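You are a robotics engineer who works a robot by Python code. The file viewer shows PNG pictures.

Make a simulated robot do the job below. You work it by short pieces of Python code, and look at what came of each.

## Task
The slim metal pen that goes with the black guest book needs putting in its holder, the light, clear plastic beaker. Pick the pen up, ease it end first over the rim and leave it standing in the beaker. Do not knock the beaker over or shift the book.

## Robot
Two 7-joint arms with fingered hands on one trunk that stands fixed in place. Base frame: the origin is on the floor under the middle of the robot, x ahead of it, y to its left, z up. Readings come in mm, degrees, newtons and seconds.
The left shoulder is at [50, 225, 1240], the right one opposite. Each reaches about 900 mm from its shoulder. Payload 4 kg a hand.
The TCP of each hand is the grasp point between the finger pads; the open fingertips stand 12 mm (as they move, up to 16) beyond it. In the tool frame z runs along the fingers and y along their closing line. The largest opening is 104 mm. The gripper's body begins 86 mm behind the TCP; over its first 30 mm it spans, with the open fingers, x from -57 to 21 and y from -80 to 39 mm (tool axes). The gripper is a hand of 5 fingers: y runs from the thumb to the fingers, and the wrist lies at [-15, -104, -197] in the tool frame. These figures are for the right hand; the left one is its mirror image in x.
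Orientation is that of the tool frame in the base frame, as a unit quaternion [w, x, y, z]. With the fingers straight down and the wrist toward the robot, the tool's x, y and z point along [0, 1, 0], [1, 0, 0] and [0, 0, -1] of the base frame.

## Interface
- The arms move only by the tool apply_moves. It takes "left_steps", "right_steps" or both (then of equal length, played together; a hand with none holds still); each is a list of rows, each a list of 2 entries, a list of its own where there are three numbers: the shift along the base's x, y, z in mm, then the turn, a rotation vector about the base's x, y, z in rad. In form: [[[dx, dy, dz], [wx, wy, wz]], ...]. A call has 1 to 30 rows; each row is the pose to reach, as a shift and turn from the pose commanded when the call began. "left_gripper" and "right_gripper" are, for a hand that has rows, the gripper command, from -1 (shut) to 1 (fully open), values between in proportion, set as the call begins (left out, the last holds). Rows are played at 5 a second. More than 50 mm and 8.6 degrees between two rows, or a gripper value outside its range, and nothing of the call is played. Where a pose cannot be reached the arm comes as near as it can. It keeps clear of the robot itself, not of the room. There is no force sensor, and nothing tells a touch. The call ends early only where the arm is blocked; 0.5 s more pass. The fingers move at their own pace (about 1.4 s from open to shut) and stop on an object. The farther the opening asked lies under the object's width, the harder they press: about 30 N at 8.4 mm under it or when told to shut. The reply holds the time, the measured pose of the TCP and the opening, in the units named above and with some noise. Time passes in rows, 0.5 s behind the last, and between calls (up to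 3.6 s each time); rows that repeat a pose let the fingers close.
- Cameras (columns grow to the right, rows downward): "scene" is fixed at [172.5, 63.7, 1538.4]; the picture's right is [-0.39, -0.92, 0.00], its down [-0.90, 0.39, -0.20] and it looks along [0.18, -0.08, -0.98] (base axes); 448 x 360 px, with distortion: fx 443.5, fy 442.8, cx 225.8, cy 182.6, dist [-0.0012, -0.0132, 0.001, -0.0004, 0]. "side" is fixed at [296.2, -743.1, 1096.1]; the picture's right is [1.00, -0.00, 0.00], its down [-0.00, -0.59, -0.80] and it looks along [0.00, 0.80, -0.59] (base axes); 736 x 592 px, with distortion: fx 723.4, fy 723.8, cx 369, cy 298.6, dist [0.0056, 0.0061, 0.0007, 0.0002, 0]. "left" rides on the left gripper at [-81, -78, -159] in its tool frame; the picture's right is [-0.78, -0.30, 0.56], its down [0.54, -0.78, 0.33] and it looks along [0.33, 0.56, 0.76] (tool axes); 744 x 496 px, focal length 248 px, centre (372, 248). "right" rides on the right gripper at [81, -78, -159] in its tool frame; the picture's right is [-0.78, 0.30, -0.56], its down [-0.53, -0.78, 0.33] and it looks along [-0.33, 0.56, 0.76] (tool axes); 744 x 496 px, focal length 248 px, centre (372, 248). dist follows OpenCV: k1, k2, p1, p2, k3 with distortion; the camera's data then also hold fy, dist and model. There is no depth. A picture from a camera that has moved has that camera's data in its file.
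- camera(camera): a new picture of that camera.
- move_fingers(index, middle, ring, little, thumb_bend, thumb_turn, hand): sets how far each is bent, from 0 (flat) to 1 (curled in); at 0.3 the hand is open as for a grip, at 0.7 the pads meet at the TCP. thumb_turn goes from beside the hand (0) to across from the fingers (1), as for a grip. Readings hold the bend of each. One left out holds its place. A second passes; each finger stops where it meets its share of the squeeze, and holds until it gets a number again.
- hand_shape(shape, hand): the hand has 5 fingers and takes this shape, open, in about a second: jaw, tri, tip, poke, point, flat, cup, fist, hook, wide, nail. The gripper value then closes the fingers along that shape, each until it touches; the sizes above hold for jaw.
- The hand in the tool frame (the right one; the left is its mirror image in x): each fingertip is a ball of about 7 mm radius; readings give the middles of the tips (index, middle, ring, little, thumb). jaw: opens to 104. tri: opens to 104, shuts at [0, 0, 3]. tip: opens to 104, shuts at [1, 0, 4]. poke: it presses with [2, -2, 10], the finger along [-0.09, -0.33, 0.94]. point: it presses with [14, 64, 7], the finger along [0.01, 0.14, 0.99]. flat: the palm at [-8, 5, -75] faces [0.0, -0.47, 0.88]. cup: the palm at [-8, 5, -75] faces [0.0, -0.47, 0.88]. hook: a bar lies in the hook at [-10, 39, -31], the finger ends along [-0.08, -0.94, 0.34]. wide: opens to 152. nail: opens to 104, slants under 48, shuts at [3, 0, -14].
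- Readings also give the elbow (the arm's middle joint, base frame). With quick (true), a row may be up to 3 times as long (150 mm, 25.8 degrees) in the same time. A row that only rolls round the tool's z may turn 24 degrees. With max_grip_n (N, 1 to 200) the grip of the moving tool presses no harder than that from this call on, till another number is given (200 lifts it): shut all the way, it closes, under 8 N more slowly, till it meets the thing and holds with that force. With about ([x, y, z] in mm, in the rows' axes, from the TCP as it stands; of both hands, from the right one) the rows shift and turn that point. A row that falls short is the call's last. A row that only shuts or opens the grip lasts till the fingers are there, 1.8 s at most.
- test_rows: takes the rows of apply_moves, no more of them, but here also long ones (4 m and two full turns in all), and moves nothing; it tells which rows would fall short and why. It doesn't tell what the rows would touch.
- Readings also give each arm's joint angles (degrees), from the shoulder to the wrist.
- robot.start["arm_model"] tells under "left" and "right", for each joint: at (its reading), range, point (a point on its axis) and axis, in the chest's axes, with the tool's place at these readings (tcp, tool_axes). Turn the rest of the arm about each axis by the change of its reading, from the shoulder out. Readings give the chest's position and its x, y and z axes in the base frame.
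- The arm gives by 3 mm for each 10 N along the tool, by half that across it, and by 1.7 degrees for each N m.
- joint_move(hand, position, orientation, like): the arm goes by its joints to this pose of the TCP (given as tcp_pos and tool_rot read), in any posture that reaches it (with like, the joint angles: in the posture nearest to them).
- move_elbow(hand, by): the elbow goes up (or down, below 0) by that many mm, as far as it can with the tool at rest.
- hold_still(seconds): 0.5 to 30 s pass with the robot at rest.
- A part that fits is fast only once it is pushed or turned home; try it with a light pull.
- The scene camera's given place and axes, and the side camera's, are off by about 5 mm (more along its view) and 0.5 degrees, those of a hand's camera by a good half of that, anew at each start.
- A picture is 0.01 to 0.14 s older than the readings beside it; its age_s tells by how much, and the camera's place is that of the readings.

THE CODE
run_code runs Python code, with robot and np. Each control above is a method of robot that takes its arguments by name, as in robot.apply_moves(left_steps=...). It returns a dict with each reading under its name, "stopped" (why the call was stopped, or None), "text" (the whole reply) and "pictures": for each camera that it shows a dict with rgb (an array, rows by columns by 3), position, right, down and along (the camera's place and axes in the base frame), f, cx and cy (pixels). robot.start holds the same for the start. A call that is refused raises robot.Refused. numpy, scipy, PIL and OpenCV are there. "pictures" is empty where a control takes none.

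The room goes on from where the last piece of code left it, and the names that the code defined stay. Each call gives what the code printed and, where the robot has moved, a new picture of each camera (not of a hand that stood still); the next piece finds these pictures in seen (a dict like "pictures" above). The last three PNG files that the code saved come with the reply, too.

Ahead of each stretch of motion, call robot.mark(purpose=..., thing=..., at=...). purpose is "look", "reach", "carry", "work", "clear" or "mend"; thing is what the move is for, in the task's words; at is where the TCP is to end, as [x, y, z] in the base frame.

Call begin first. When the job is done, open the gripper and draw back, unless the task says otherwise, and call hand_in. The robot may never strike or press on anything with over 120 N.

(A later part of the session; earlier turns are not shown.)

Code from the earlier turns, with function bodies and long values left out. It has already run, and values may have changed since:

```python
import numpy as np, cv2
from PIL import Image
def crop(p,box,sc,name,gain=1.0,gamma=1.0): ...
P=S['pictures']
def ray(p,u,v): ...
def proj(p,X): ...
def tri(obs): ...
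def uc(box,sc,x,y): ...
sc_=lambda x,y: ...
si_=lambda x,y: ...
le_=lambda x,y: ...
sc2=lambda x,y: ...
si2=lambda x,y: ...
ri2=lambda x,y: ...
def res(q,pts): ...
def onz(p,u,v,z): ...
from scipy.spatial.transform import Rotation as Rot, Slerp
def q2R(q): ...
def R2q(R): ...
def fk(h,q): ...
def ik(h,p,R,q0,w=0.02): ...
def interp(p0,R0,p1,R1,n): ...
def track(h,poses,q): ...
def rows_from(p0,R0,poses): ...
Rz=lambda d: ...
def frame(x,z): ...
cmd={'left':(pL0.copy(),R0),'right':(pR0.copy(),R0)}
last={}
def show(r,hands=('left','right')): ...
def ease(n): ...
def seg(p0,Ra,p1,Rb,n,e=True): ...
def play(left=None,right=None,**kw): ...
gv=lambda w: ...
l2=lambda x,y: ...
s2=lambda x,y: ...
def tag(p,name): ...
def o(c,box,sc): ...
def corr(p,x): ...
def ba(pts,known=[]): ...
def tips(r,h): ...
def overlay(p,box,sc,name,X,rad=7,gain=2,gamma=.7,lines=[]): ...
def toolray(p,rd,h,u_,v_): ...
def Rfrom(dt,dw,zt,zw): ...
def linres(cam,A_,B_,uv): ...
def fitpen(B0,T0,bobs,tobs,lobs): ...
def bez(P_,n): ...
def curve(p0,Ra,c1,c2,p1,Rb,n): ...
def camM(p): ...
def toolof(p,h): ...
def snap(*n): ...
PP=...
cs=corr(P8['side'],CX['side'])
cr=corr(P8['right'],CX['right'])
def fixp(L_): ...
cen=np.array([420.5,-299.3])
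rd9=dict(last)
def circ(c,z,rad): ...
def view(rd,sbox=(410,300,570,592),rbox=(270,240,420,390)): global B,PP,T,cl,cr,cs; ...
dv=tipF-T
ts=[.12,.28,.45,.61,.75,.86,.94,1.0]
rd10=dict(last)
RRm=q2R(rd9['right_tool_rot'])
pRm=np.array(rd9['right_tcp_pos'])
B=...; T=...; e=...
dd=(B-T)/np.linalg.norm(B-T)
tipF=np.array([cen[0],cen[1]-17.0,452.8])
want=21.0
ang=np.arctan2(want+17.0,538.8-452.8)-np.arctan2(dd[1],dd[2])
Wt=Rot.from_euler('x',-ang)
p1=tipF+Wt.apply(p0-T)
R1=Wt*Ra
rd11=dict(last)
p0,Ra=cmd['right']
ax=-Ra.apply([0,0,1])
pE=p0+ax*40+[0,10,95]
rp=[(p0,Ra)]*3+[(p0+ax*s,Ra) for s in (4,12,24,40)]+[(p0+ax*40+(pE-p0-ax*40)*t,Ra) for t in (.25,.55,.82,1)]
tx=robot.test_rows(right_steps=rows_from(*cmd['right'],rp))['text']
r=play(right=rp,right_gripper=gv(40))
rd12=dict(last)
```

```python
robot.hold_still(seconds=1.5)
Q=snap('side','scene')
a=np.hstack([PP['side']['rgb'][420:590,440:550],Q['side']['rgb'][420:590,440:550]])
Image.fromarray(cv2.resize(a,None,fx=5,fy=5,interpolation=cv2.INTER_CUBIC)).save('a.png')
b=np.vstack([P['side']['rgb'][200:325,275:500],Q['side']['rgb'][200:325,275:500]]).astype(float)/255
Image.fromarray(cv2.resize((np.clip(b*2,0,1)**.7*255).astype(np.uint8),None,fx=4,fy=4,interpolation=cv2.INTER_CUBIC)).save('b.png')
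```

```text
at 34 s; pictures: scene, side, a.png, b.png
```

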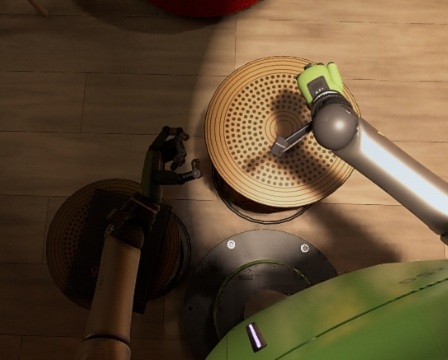

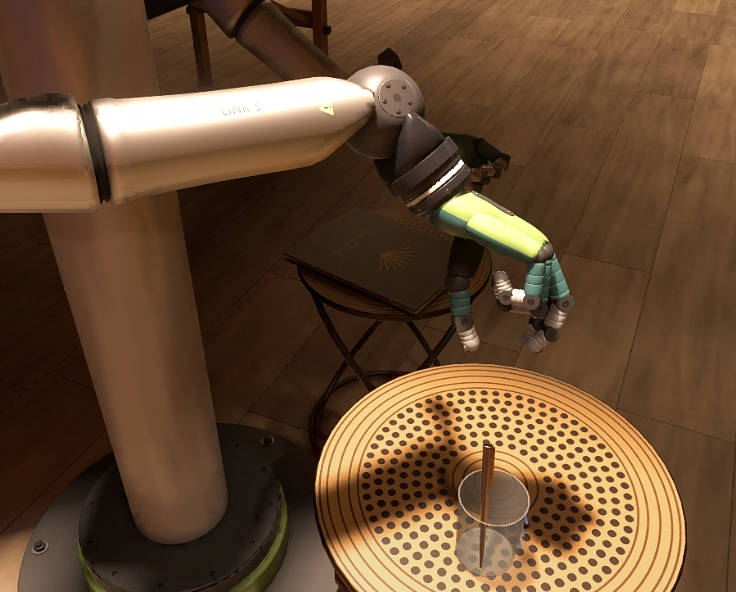

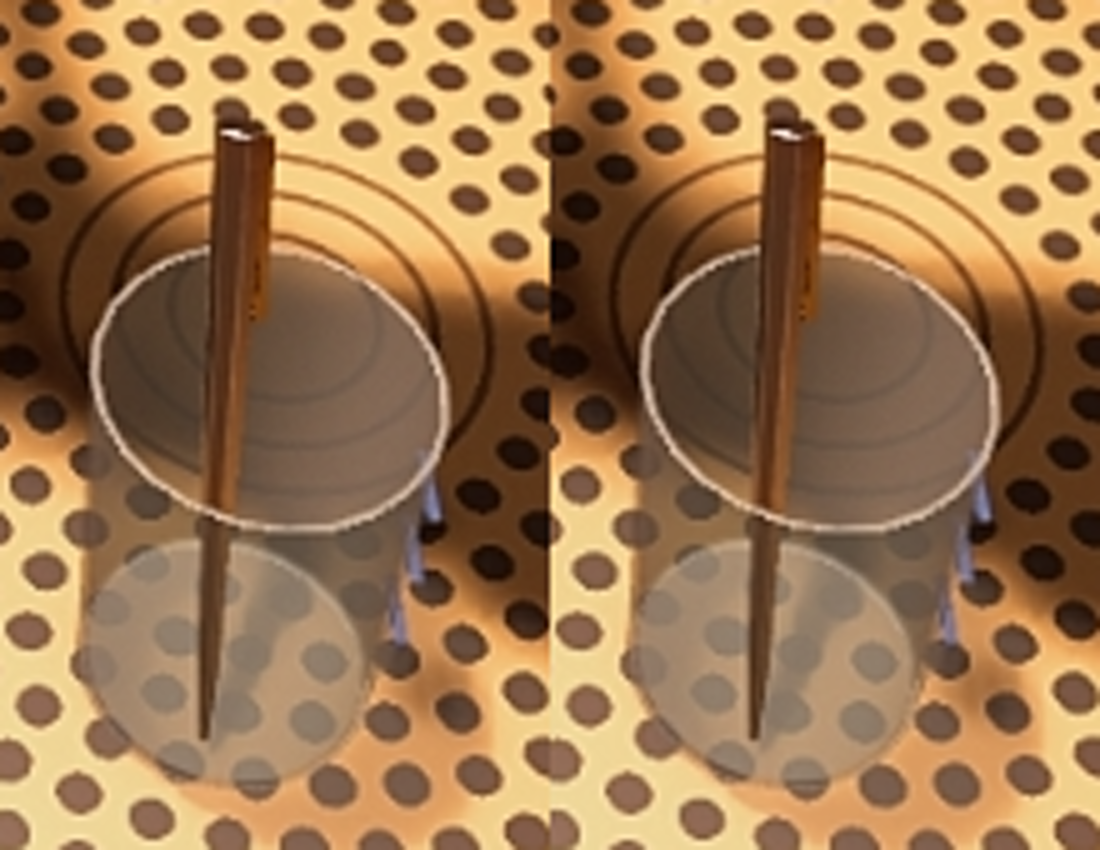

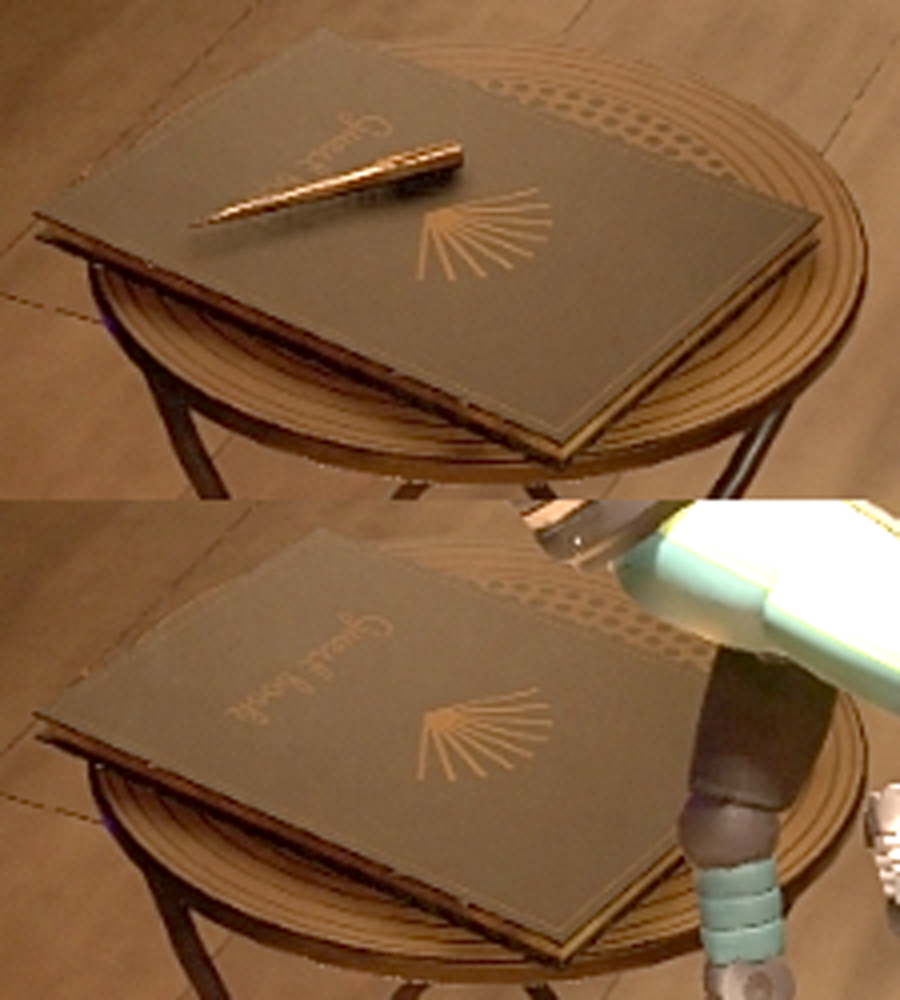

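Request:
hand_in()

```text
Handed in.
```

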